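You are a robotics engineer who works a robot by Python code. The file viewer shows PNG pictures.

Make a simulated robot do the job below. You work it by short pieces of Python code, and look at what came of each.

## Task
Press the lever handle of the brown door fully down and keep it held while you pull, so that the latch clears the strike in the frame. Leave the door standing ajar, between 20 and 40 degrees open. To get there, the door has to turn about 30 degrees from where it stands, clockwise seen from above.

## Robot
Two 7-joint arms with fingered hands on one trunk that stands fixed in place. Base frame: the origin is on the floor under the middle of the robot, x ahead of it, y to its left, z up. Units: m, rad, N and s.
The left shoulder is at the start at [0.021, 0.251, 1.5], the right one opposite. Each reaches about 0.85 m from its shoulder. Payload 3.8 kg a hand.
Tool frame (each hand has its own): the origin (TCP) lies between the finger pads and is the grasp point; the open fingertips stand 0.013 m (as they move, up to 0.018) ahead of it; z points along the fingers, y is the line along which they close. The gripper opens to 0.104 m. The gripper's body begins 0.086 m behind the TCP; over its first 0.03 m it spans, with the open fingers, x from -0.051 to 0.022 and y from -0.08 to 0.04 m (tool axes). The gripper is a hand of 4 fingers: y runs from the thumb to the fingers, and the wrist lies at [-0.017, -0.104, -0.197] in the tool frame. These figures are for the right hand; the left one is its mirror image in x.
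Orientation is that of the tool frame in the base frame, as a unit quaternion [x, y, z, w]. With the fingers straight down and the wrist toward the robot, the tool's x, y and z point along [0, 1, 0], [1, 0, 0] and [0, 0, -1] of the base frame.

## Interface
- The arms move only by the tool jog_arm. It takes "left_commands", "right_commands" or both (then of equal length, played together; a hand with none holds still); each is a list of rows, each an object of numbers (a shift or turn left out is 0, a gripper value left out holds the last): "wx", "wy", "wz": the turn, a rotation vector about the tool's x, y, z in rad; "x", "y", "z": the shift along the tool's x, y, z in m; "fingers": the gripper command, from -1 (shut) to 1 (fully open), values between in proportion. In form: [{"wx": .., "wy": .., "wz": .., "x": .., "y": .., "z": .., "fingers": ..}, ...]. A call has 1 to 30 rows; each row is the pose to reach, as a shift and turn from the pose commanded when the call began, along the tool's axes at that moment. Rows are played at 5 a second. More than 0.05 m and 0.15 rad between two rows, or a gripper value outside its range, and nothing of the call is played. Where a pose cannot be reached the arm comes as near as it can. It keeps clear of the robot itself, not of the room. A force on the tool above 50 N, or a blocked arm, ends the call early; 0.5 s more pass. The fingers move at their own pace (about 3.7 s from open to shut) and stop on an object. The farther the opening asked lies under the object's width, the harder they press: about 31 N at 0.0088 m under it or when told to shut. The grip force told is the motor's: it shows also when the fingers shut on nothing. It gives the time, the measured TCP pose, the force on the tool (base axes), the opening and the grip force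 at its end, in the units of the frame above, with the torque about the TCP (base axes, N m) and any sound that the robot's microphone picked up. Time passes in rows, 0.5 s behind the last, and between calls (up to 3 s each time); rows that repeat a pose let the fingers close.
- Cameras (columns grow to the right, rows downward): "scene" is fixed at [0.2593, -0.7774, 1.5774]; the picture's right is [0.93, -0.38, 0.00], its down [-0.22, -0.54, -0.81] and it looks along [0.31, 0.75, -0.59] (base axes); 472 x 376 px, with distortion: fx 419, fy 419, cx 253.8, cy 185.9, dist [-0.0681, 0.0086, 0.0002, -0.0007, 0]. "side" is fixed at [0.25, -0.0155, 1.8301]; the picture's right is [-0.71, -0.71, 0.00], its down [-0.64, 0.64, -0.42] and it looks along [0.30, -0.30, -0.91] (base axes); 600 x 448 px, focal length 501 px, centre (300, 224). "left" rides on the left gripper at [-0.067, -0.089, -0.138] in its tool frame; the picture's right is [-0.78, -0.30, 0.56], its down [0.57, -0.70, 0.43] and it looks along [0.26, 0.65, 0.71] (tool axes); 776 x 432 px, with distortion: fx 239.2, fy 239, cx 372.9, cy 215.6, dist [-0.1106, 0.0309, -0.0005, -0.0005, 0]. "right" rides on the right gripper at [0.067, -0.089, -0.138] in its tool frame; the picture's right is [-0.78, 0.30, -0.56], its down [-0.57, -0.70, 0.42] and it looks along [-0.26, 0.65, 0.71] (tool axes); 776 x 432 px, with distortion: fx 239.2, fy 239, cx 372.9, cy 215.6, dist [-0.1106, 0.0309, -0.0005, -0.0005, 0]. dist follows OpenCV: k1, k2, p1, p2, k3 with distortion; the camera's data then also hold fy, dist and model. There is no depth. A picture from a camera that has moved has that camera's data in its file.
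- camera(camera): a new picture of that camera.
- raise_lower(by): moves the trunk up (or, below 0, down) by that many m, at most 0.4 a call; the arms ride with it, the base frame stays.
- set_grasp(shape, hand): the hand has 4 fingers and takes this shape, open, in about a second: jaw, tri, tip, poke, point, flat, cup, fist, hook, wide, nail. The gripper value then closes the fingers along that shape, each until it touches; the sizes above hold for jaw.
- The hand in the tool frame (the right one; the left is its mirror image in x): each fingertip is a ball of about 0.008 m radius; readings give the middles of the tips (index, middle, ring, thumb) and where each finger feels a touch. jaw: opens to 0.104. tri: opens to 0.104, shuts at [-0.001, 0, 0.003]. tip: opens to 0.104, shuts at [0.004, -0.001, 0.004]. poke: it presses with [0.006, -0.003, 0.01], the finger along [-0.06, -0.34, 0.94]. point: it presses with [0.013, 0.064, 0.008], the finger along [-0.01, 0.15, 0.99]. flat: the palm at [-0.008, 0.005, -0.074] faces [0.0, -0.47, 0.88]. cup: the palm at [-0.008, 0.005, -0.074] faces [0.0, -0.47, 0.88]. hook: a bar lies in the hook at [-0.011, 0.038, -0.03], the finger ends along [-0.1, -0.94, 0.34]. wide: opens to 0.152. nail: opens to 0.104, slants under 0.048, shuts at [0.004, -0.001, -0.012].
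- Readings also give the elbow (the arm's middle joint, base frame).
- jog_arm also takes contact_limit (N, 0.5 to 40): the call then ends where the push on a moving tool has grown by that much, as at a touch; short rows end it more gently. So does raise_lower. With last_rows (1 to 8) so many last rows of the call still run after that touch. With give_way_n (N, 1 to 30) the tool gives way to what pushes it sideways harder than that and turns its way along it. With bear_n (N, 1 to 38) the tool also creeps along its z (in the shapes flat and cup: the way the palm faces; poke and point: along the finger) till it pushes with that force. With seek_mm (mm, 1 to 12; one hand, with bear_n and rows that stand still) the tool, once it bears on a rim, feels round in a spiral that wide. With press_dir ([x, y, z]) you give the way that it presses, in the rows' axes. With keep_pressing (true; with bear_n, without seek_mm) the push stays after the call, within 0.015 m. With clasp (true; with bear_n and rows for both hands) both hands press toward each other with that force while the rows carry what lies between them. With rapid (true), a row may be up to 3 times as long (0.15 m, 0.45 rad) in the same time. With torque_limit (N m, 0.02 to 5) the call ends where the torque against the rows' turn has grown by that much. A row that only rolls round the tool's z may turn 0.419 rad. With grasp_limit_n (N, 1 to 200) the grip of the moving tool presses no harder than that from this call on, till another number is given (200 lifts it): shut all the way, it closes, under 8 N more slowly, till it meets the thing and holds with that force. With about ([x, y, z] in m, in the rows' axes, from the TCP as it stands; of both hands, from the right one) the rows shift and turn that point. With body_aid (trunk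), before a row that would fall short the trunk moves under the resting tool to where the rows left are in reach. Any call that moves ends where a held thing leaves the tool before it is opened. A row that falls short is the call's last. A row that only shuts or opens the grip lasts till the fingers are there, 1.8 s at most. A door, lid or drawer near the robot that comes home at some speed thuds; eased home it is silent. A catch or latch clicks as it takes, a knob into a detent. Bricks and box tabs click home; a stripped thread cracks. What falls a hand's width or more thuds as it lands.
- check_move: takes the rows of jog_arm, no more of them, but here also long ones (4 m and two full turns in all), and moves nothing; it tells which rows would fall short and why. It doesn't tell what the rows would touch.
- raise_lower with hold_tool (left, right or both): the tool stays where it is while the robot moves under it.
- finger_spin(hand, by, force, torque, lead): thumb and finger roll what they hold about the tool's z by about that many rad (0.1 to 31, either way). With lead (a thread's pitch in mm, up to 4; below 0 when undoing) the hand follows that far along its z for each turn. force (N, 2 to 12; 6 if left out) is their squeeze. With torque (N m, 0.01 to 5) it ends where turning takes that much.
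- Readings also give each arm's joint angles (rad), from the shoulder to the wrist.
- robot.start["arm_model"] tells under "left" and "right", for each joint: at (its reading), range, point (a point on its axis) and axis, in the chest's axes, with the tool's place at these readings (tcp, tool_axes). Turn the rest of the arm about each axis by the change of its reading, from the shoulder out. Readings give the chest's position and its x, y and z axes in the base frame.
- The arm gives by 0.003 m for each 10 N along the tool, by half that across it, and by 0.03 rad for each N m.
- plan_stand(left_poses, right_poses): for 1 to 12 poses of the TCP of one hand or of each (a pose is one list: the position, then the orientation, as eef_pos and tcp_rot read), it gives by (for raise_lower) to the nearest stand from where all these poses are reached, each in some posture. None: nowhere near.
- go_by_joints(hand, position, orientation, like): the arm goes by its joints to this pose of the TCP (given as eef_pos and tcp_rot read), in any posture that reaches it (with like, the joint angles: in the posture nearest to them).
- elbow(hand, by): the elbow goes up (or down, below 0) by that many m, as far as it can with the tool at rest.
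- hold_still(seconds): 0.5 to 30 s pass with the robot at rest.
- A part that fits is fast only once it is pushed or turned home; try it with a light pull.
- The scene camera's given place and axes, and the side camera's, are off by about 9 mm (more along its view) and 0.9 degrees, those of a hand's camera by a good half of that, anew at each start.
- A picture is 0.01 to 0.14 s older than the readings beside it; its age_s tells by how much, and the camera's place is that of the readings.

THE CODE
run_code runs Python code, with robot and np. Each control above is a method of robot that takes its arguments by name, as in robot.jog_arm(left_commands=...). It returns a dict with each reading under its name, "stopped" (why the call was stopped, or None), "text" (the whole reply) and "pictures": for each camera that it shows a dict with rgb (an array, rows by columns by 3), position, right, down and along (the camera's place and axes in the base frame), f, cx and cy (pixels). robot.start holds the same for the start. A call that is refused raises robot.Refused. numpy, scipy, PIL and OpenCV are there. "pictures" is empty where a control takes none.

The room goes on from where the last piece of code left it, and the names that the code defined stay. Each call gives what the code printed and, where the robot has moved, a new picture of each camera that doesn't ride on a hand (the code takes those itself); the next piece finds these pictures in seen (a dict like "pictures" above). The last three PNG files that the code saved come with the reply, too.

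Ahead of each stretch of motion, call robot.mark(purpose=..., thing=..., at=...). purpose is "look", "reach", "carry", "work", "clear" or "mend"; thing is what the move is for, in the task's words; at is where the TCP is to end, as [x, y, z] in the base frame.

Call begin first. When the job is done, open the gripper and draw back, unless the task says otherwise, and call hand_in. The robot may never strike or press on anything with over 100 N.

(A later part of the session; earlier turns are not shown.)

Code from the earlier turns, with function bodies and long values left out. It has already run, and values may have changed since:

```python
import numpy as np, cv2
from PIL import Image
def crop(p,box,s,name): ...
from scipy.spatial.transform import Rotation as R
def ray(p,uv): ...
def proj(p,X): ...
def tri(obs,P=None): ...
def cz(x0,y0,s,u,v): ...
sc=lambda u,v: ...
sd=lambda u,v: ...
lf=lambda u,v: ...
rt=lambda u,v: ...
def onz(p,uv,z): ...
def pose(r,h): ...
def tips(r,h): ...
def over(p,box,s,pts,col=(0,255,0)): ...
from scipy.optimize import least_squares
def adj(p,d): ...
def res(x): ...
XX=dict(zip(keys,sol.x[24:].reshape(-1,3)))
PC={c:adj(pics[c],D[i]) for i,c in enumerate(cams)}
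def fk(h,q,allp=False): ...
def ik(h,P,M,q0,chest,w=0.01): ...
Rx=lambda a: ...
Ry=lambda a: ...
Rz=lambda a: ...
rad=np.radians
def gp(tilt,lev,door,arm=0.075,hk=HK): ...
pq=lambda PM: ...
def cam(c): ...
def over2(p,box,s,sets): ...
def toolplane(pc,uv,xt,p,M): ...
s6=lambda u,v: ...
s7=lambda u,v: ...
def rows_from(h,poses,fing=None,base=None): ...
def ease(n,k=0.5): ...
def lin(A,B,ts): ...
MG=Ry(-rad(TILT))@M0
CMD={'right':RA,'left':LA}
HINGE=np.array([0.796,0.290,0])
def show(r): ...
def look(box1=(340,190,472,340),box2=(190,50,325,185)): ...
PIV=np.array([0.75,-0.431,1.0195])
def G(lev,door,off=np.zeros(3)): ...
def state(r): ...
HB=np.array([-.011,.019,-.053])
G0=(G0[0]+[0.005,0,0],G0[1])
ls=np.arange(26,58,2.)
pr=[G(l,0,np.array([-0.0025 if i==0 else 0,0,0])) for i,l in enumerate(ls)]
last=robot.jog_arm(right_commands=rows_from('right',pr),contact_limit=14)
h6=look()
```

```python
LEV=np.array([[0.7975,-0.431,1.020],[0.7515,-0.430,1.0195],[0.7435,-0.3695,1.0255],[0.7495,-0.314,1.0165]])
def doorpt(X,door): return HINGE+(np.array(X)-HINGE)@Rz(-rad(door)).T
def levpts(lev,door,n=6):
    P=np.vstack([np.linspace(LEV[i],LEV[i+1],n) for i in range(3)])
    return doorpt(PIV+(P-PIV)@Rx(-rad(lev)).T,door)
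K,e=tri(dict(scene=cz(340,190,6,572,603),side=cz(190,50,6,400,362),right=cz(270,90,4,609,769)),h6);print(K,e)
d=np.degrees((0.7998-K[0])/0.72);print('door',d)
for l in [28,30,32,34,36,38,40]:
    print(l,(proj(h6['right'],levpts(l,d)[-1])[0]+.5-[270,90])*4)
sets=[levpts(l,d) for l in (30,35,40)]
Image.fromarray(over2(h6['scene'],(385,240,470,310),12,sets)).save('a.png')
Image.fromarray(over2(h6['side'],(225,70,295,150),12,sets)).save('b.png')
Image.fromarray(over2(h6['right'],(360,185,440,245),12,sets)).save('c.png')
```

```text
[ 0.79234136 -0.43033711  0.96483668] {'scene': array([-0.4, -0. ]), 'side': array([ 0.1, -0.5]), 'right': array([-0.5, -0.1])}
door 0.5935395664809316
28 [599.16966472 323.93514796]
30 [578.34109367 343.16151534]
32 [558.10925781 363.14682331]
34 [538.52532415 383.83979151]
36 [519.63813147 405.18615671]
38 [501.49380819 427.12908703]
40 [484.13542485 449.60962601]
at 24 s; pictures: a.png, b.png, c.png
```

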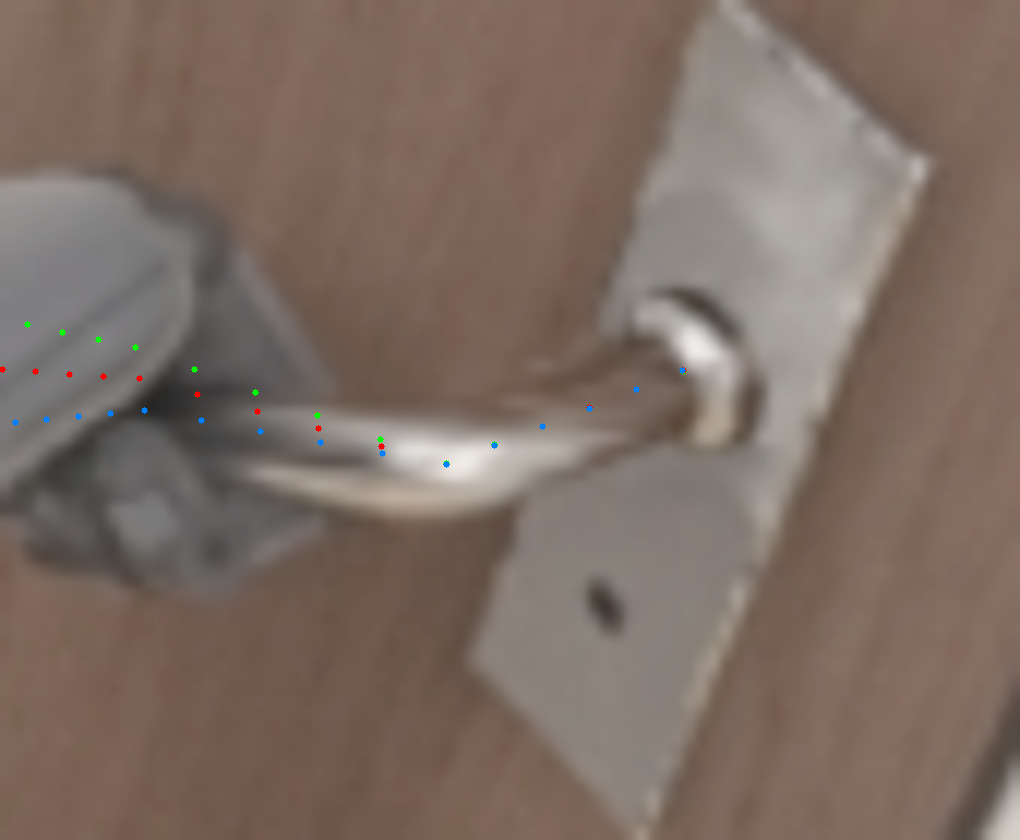

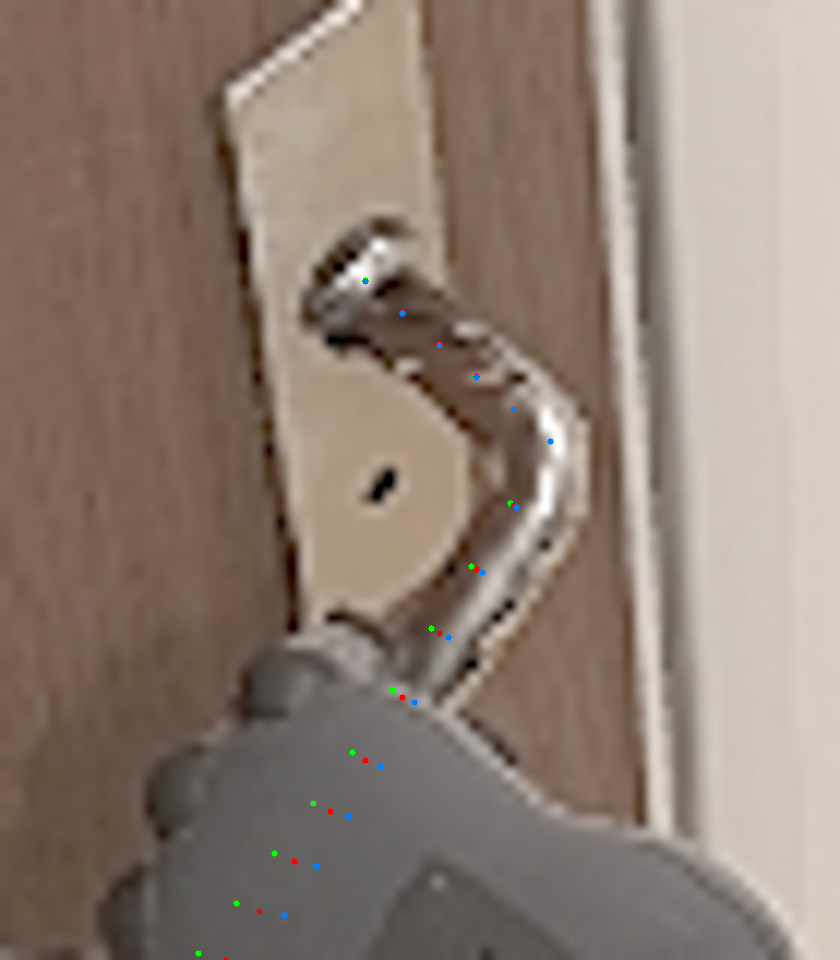

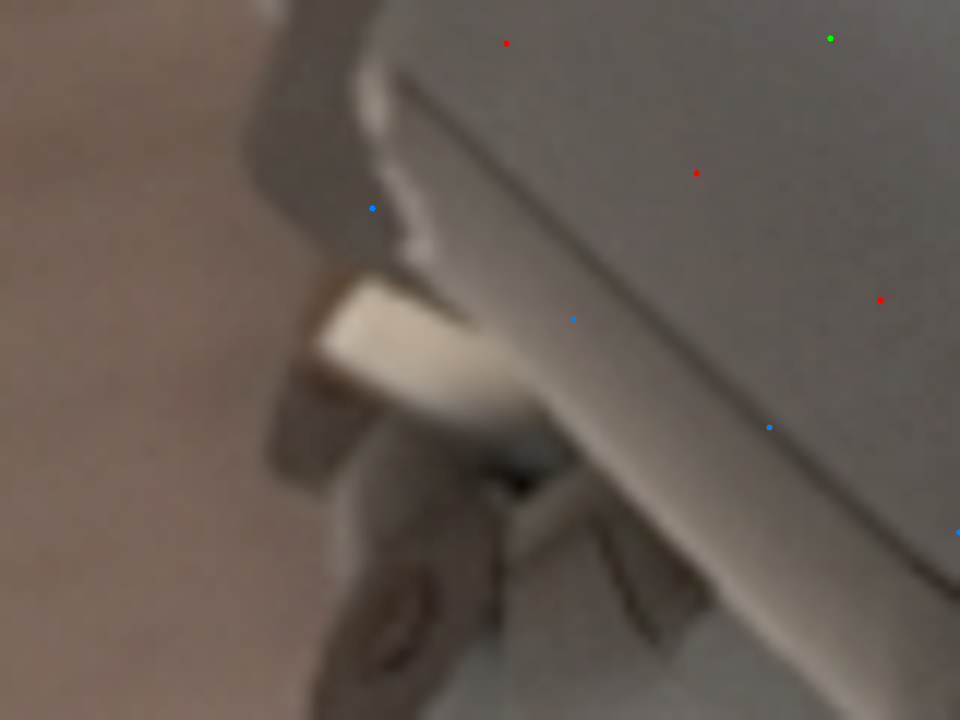

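```python
CMD['right']=pose(last,'right')
tan=np.array([0,-np.sin(rad(41)),-np.cos(rad(41))])
pr=[(CMD['right'][0]+tan*s,CMD['right'][1]) for s in (0.002,0.004)]
last=robot.jog_arm(right_commands=rows_from('right',pr));show(last);state(last)
CMD['right']=pr[-1]
h7={c:cam(c) for c in ['scene','side','right']}
sets=[levpts(l,d) for l in (35,40,45)]
Image.fromarray(over2(h7['scene'],(385,240,470,310),12,sets)).save('a.png')
Image.fromarray(over2(h7['side'],(225,70,295,150),12,sets)).save('b.png')
Image.fromarray(over2(h7['right'],(360,185,440,245),12,sets)).save('c.png')
```

```text
time: 24.3
right_eef_pos: [0.774, -0.3916, 0.9281]
right_tcp_rot: [0.525, 0.714, 0.013, 0.464]
right_contact_force: [1.0, 5.4, 8.5]
right_moment: [0.49, 0.47, 0.15]
right_finger_gap: 0.0
right_grasp_force: 30.8
right_shape: hook
right_fingertips: [[0.0085, -0.0063, -0.0613], [-0.0104, -0.0039, -0.0674], [-0.0301, -0.0052, -0.069], [0.051, 0.0476, -0.0426]]
right_touch: [[0.0113, 0.0147, -0.0546], [-0.0118, 0.0003, -0.0635], [-0.0315, 0.0137, -0.0601], [0.0305, 0.0102, -0.0601]]
right_joint angles: [0.906, 0.555, -0.824, 0.977, -0.553, -0.328, 0.792]
right_elbow: [0.2731, -0.4013, 1.0529]
chest position: [0.0314, 0.0005, 1.2296]
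lever by pos 35.8  by rot [-40.4  -0.1   1.2] door 0.0 resid [-0.0001 -0.0013  0.0009] F(door frame) [1.  5.4 8.5] T piv [1.32 0.17 0.24]
at 24 s; pictures: scene, side, a.png, b.png, c.png
```

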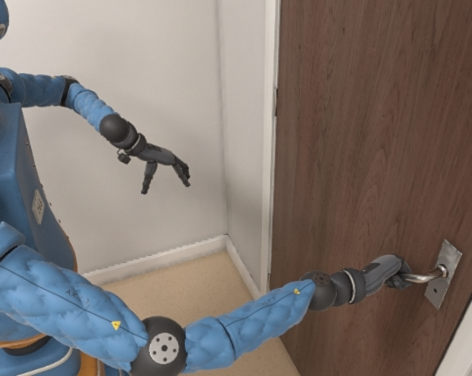

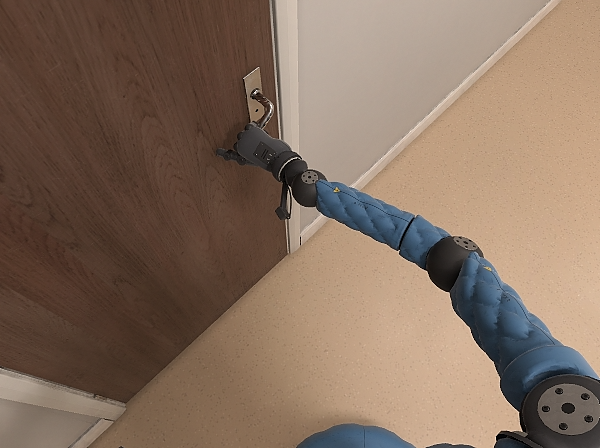

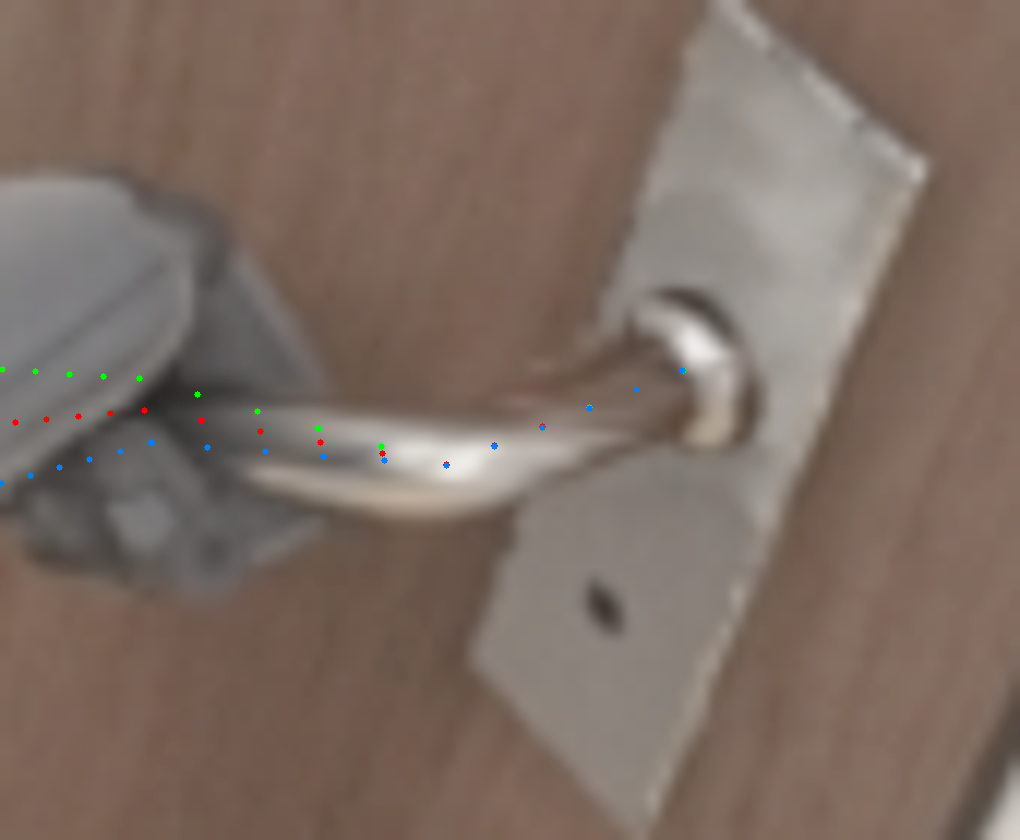

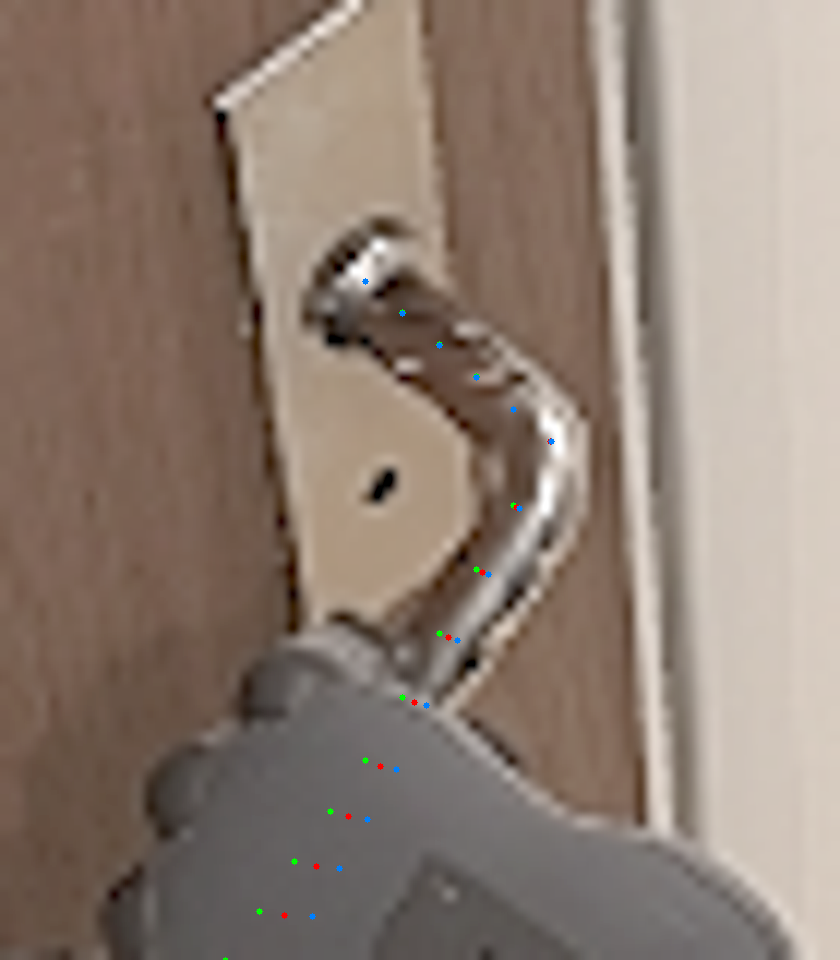

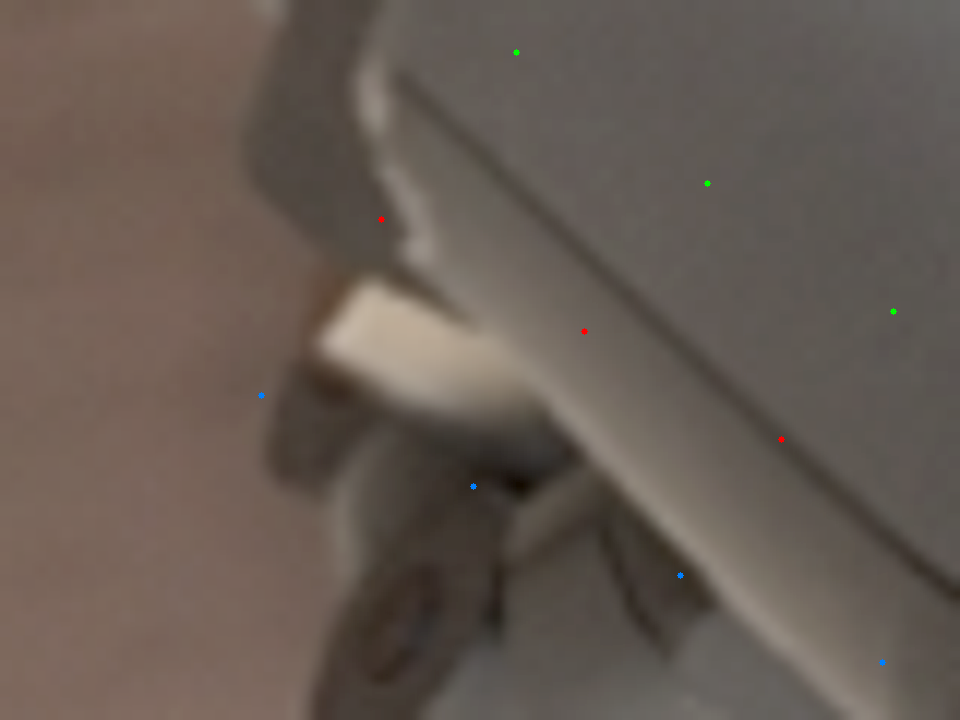

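```python
H0=CMD['right']
def Hd(door,off=np.zeros(3)):
    Z=Rz(-rad(door));return HINGE+Z@(H0[0]+off-HINGE),Z@H0[1]
print(robot.check_move(right_commands=rows_from('right',[Hd(a) for a in np.linspace(2,29.4,14)]))['text'])
robot.mark(purpose='work',thing='brown door, by its lever handle',at=[float(v) for v in Hd(29.4)[0]])
pr=[Hd(a) for a in [0.3,0.9,1.8,3,4.4,5.9,7.4,8.9,10.3,11.4,12]]
last=robot.jog_arm(right_commands=rows_from('right',pr));show(last);state(last)
CMD['right']=pr[-1]
h8=look((270,200,440,360),(230,80,400,240))
```

```text
every row is in reach
right fingertips at the last pose, as now bent (base frame): [[0.419, -0.243, 0.946], [0.412, -0.251, 0.963], [0.403, -0.262, 0.976], [0.488, -0.227, 0.935]]
time: 26.9
right_eef_pos: [0.6334, -0.3715, 0.9279]
right_tcp_rot: [0.595, 0.657, -0.035, 0.462]
right_contact_force: [-0.5, 5.6, 7.5]
right_moment: [0.59, 0.32, 0.27]
right_finger_gap: 0.0
right_grasp_force: 31.2
right_shape: hook
right_fingertips: [[0.0085, -0.0063, -0.0613], [-0.0115, -0.0047, -0.0667], [-0.0301, -0.0052, -0.069], [0.051, 0.0476, -0.0426]]
right_touch: [[0.0115, 0.0152, -0.0541], [-0.012, -0.0011, -0.0639], [-0.0318, 0.0139, -0.0594], [0.0311, 0.0103, -0.0602]]
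right_joint angles: [0.548, 0.752, -0.764, 1.709, -0.531, -0.955, 0.749]
right_elbow: [0.1818, -0.4569, 1.0193]
chest position: [0.0298, 0.0012, 1.2302]
lever by pos 35.6  by rot [-40.4  -0.1   1.5] door 12.0 resid [-0.0001 -0.0008  0.0005] F(door frame) [-1.7  5.4  7.5] T piv [1.3  0.41 0.47]
at 27 s; pictures: scene, side, a.png, b.png, c.png
```

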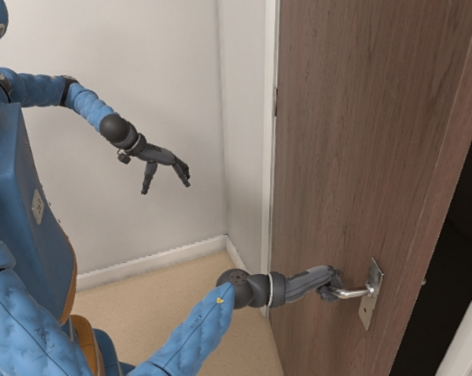

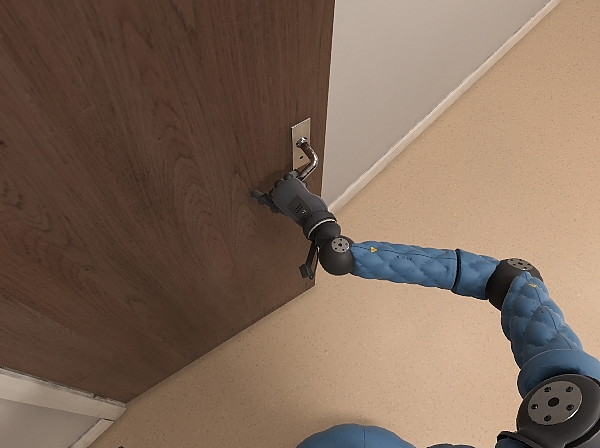

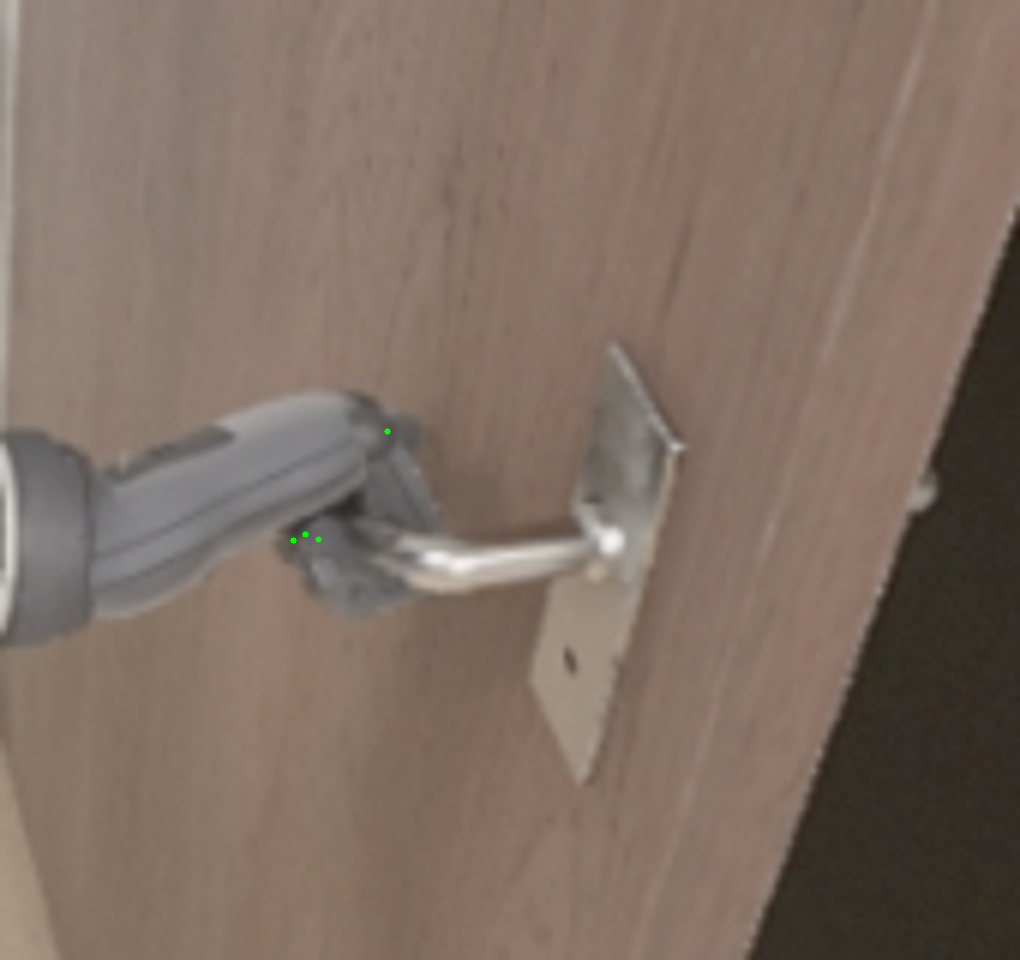

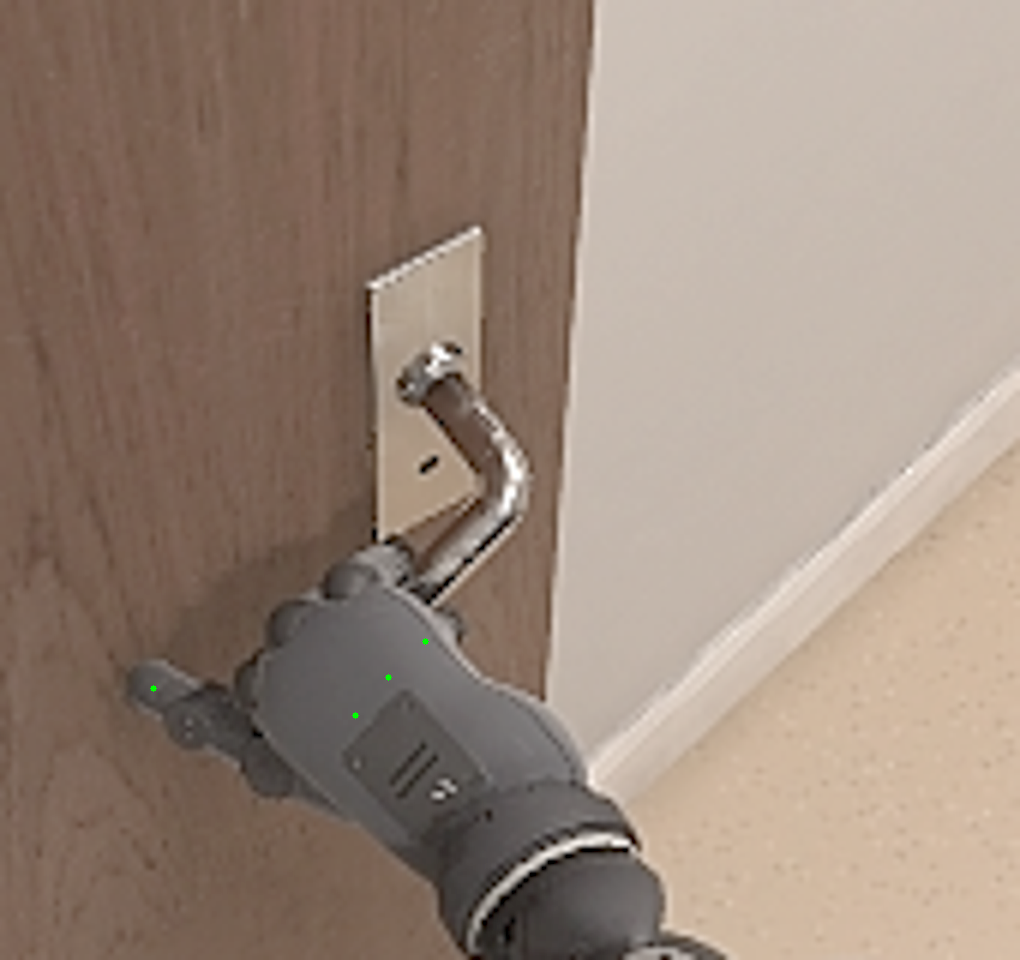

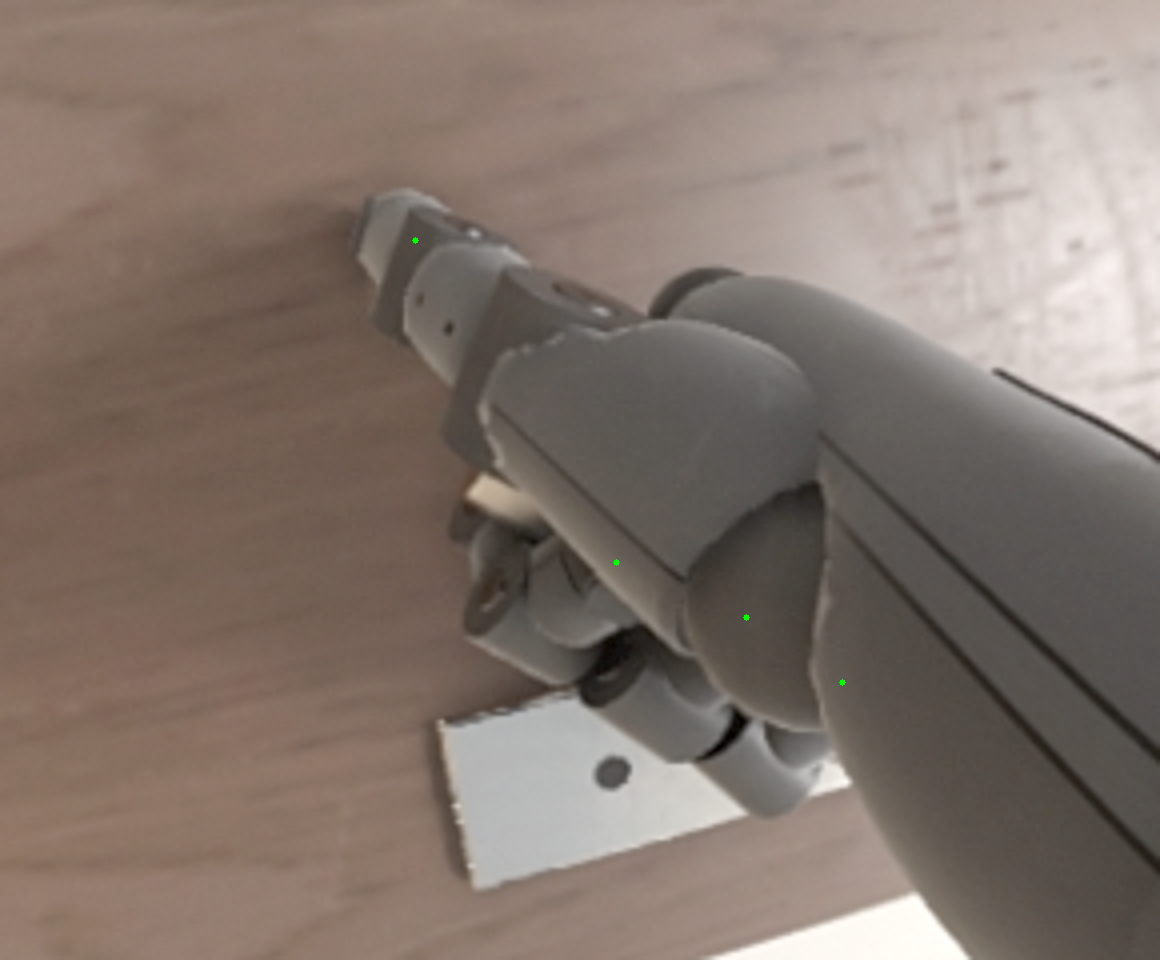

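```python
for uv in [(76,268),(50,205),(20,108),(72,312),(38,210)]:
    o,v=ray(PC['scene'],uv);print(uv,[(o+v*(y-o[1])/v[1]).round(3) for y in(-.1,0,.1)])
def U(up,door,off=np.zeros(3)):
    X=Rx(rad(up));P=PIV+X@(H0[0]-PIV)+off;M=X@H0[1]
    Z=Rz(-rad(door));return HINGE+Z@(P-HINGE),Z@M
pp=[Hd(a) for a in np.linspace(14,29.4,8)]+[U(u,29.4) for u in(10,20,30,42)]+[U(42,29.4,np.array(o)) for o in [(-.02,0,0),(-.02,0,.06),(-.06,-.02,.07),(-.09,-.12,.08),(-.09,-.22,.08)]]
print(robot.check_move(right_commands=rows_from('right',pp))['text'])
for P,M in pp[7:]: print(P.round(3),'wrist',(P+M@[-.017,-.104,-.197]).round(3),'cam',(P+M@[.067,-.089,-.138]).round(3))
```

```text
(76, 268) [array([ 0.17 , -0.1  ,  0.966]), array([0.157, 0.   , 0.875]), array([0.143, 0.1  , 0.784])]
(50, 205) [array([ 0.164, -0.1  ,  1.128]), array([0.149, 0.   , 1.061]), array([0.135, 0.1  , 0.994])]
(20, 108) [array([ 0.168, -0.1  ,  1.315]), array([0.154, 0.   , 1.275]), array([0.14 , 0.1  , 1.236])]
(72, 312) [array([ 0.133, -0.1  ,  0.846]), array([ 0.114, -0.   ,  0.736]), array([0.095, 0.1  , 0.627])]
(38, 210) [array([ 0.142, -0.1  ,  1.124]), array([0.124, 0.   , 1.056]), array([0.107, 0.1  , 0.988])]
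right hand would fall short: row 15, 16, 17 (row 15: joint 4 at its end (1 is at the shoulder); short by 0.027 m and 0.0 rad; the last pose is in reach with the trunk moved by 0.15 m; with body_aid the robot looks for a place from which the rows are in reach)
right fingertips at the last pose, as now bent (base frame): [[0.245, -0.363, 1.091], [0.233, -0.378, 1.095], [0.222, -0.394, 1.096], [0.311, -0.351, 1.114]]
[ 0.441 -0.295  0.925] wrist [ 0.274 -0.164  0.995] cam [ 0.339 -0.151  0.915]
[ 0.449 -0.282  0.933] wrist [ 0.276 -0.161  1.008] cam [ 0.347 -0.136  0.936]
[ 0.456 -0.269  0.943] wrist [ 0.276 -0.16   1.021] cam [ 0.353 -0.125  0.96 ]
[ 0.462 -0.259  0.956] wrist [ 0.276 -0.161  1.033] cam [ 0.357 -0.118  0.985]
[ 0.467 -0.249  0.974] wrist [ 0.274 -0.165  1.048] cam [ 0.359 -0.115  1.017]
[ 0.45  -0.239  0.974] wrist [ 0.256 -0.155  1.048] cam [ 0.341 -0.105  1.017]
[ 0.45  -0.239  1.034] wrist [ 0.256 -0.155  1.108] cam [ 0.341 -0.105  1.077]
[ 0.405 -0.237  1.044] wrist [ 0.211 -0.153  1.118] cam [ 0.297 -0.103  1.087]
[ 0.33  -0.309  1.054] wrist [ 0.136 -0.226  1.128] cam [ 0.221 -0.175  1.097]
[ 0.281 -0.396  1.054] wrist [ 0.087 -0.313  1.128] cam [ 0.172 -0.262  1.097]
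at 27 s; pictures: scene, side
```

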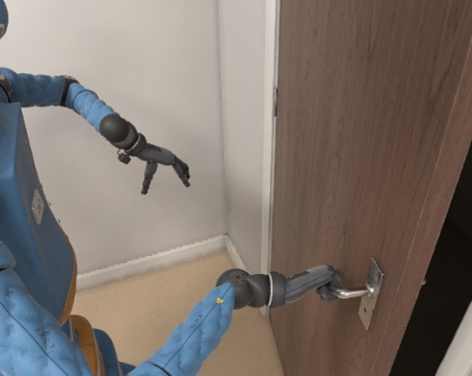

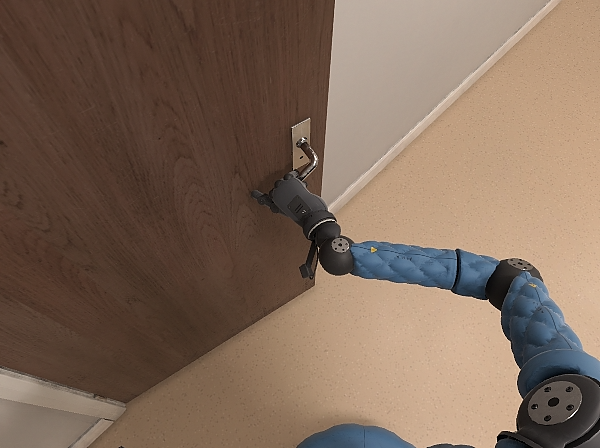

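```python
DEND=28.8
robot.mark(purpose='work',thing='brown door, by its lever handle',at=[float(v) for v in Hd(DEND)[0]])
pr=[Hd(a) for a in 12+(DEND-12)*ease(14,.75)]
last=robot.jog_arm(right_commands=rows_from('right',pr));show(last);state(last)
CMD['right']=pr[-1]
h9=look((130,220,310,376),(290,170,460,370))
```

```text
time: 30.1
right_eef_pos: [0.4483, -0.294, 0.9265]
right_tcp_rot: [0.686, 0.561, -0.098, 0.453]
right_contact_force: [-0.4, 3.4, 12.2]
right_moment: [0.66, 0.31, 0.37]
right_finger_gap: 0.0
right_grasp_force: 30.4
right_shape: hook
right_fingertips: [[0.0085, -0.0063, -0.0613], [-0.0115, -0.0047, -0.0667], [-0.0301, -0.0052, -0.069], [0.051, 0.0476, -0.0426]]
right_touch: [[0.0114, 0.0154, -0.0537], [-0.0117, -0.0012, -0.0649], [-0.0314, 0.0144, -0.0609], [0.0311, 0.0095, -0.0592]]
right_joint angles: [0.25, 0.604, -0.871, 2.189, -0.909, -1.67, 0.661]
right_elbow: [0.1146, -0.4166, 0.9582]
chest position: [0.0291, 0.0022, 1.2305]
lever by pos 36.0  by rot [-40.   -0.5   1.6] door 29.0 resid [ 0.      0.0006 -0.0004] F(door frame) [-2.   2.8 12.2] T piv [1.19 0.48 0.52]
at 30 s; pictures: scene, side, a.png, b.png, c.png
```

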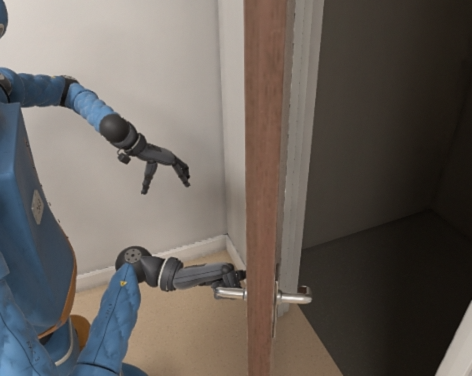

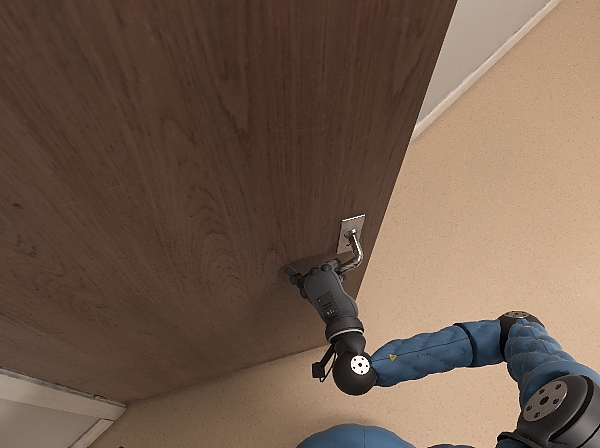

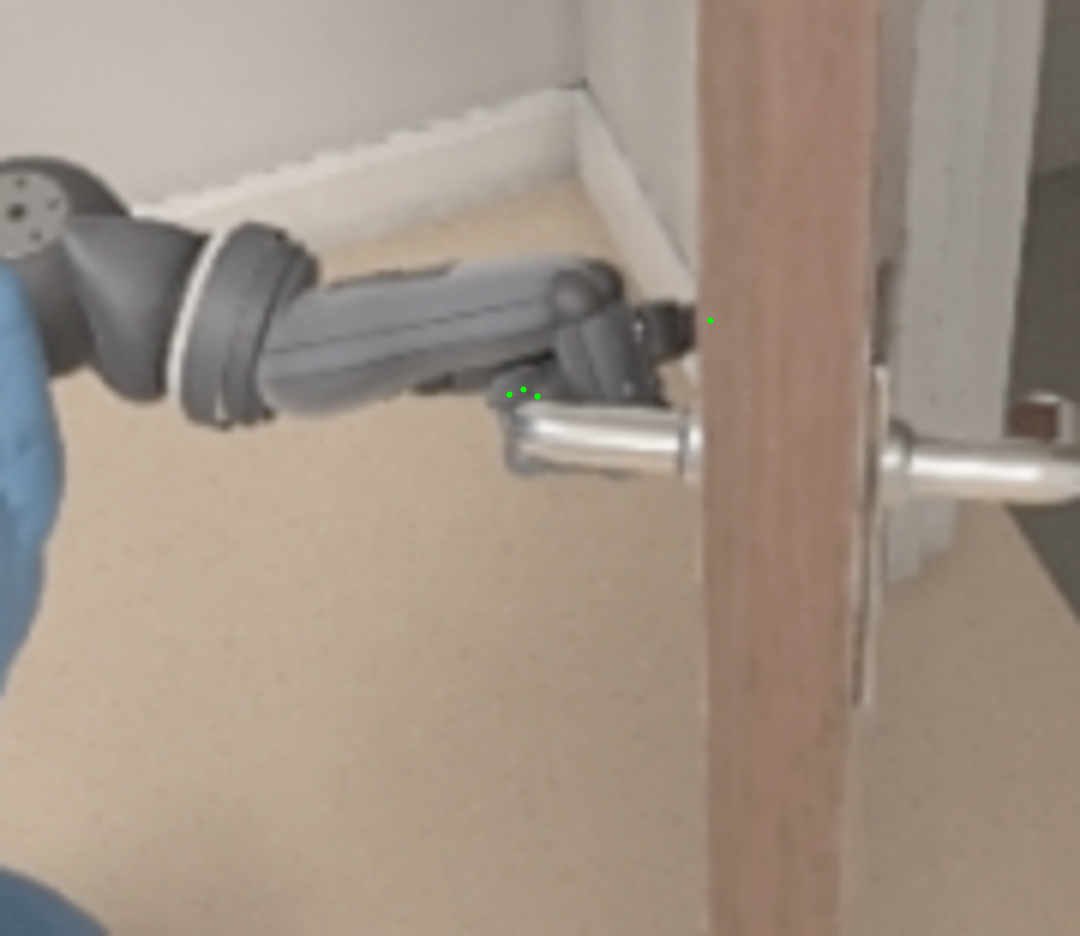

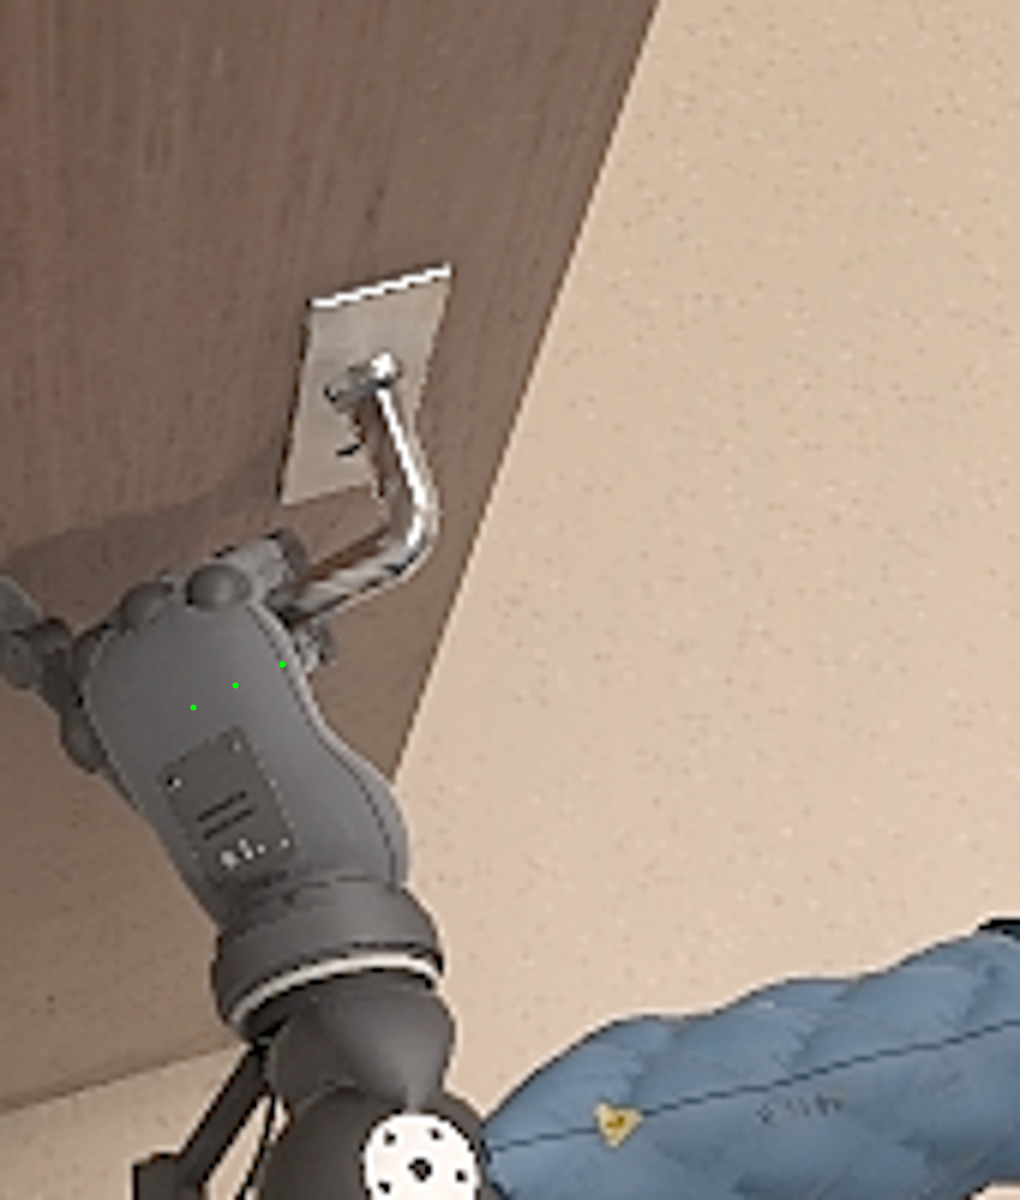

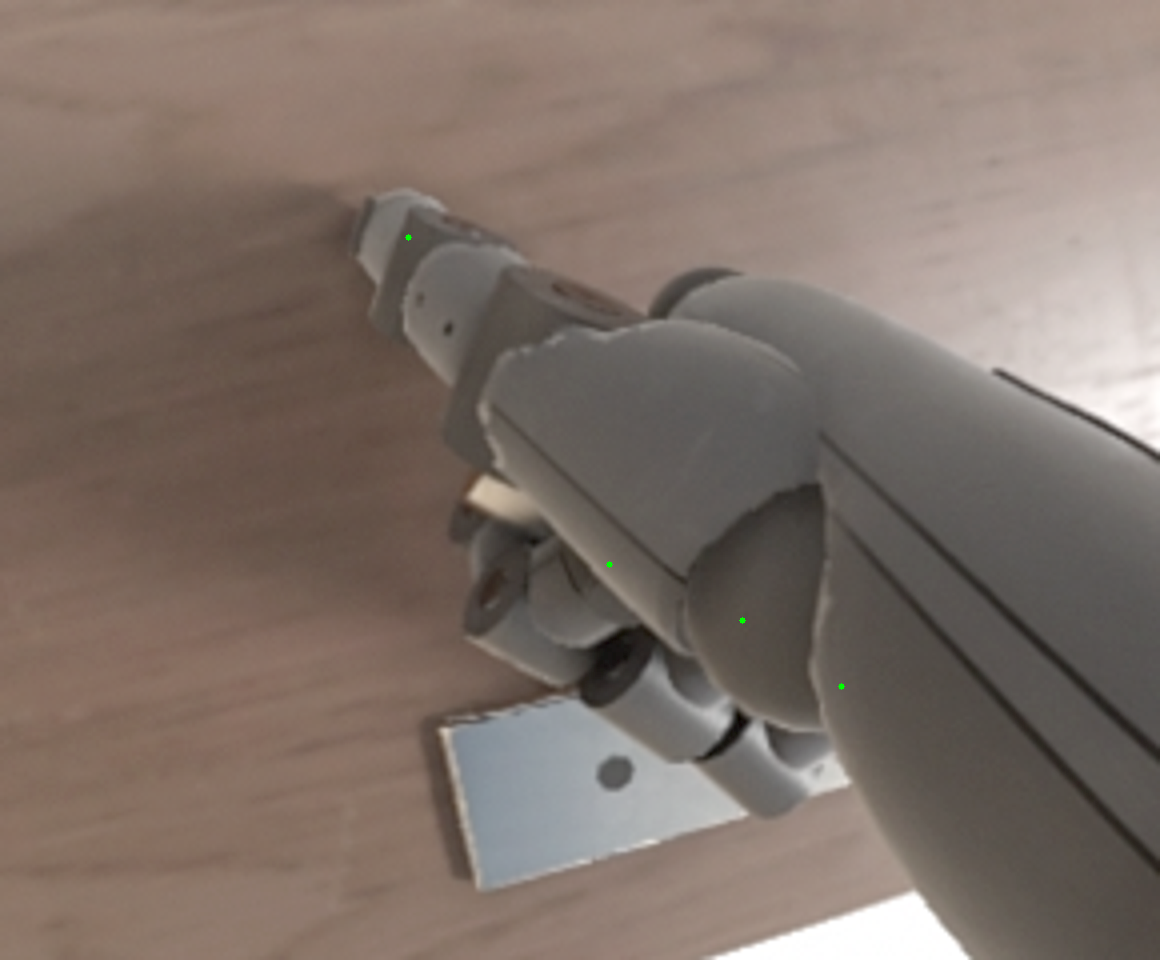

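```python
def fitdoor(obs,h):
    s=least_squares(lambda a:np.concatenate([proj(h[c],doorpt(XX[k],a[0]))[0]-uv for c,k,uv in obs]),[29.]);return s.x[0],s.fun.round(1)
DA,e=fitdoor([('side','plate TL',cz(290,170,6,311,303)),('side','plate TR',cz(290,170,6,451,267)),('side','key',cz(290,170,6,349,450)),('right','key',cz(270,90,4,615,773))],h9);print(DA,e)
def todoor(PM,a): Z=Rz(-rad(a));return HINGE+Z.T@(PM[0]-HINGE),Z.T@PM[1]
def fromdoor(PM,a): Z=Rz(-rad(a));return HINGE+Z@(PM[0]-HINGE),Z@PM[1]
Cd=todoor(CMD['right'],DA);Md=todoor(pose(last,'right'),DA);print(Cd[0],Md[0])
pr=[]
for t in ease(9,.7):
    B=lin(Cd,Md,[t])[0];X=Rx(rad(41.5*t))
    pr.append(fromdoor((PIV+X@(B[0]-PIV),X@B[1]),DA))
print(todoor(pr[-1],DA)[0],np.degrees(R.from_matrix(todoor(pr[-1],DA)[1]@MG.T).as_rotvec()))
robot.mark(purpose='work',thing='lever handle of the brown door',at=[float(v) for v in pr[-1][0]])
last=robot.jog_arm(right_commands=rows_from('right',pr));show(last);state(last)
CMD['right']=pr[-1]
print(todoor(pose(last,'right'),DA)[0])
h10=look((130,200,310,356),(270,170,440,370))
```

```text
29.555473010238018 [ 1.5 -0.8  1.7 -0.7  1.  -1.  -1.   1.5]
[ 0.78292481 -0.39455614  0.92518116] [ 0.78161058 -0.38951765  0.9265    ]
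[ 0.78161058 -0.33830789  0.97733416] [ 1.50919488 -1.35244232  1.70843302]
time: 32.2
right_eef_pos: [0.474, -0.2498, 0.9727]
right_tcp_rot: [0.794, 0.479, 0.197, 0.318]
right_contact_force: [-1.8, -1.5, 1.4]
right_moment: [0.04, -0.2, 0.44]
right_finger_gap: 0.0
right_grasp_force: 31.0
right_shape: hook
right_fingertips: [[0.0085, -0.0063, -0.0613], [-0.0115, -0.0058, -0.0682], [-0.0299, -0.0053, -0.07], [0.051, 0.0476, -0.0426]]
right_touch: [[0.0078, -0.0029, -0.0571], [-0.0123, -0.0012, -0.064], [-0.032, 0.0133, -0.0612], [0.0312, 0.0092, -0.0592]]
right_joint angles: [0.215, 0.527, -0.733, 2.306, -0.855, -1.546, 1.154]
right_elbow: [0.1068, -0.3953, 0.9445]
chest position: [0.0299, -0.0005, 1.2296]
heard: thud
lever by pos -2.0  by rot [ 0.5 -1.9  1.3] door 29.0 resid [0.0001 0.0011 0.0001] F(door frame) [-0.8 -2.2  1.4] T piv [ 0.16 -0.15  0.46]
[ 0.7821641  -0.33839208  0.9727    ]
at 32 s; pictures: scene, side, a.png, b.png, c.png
```

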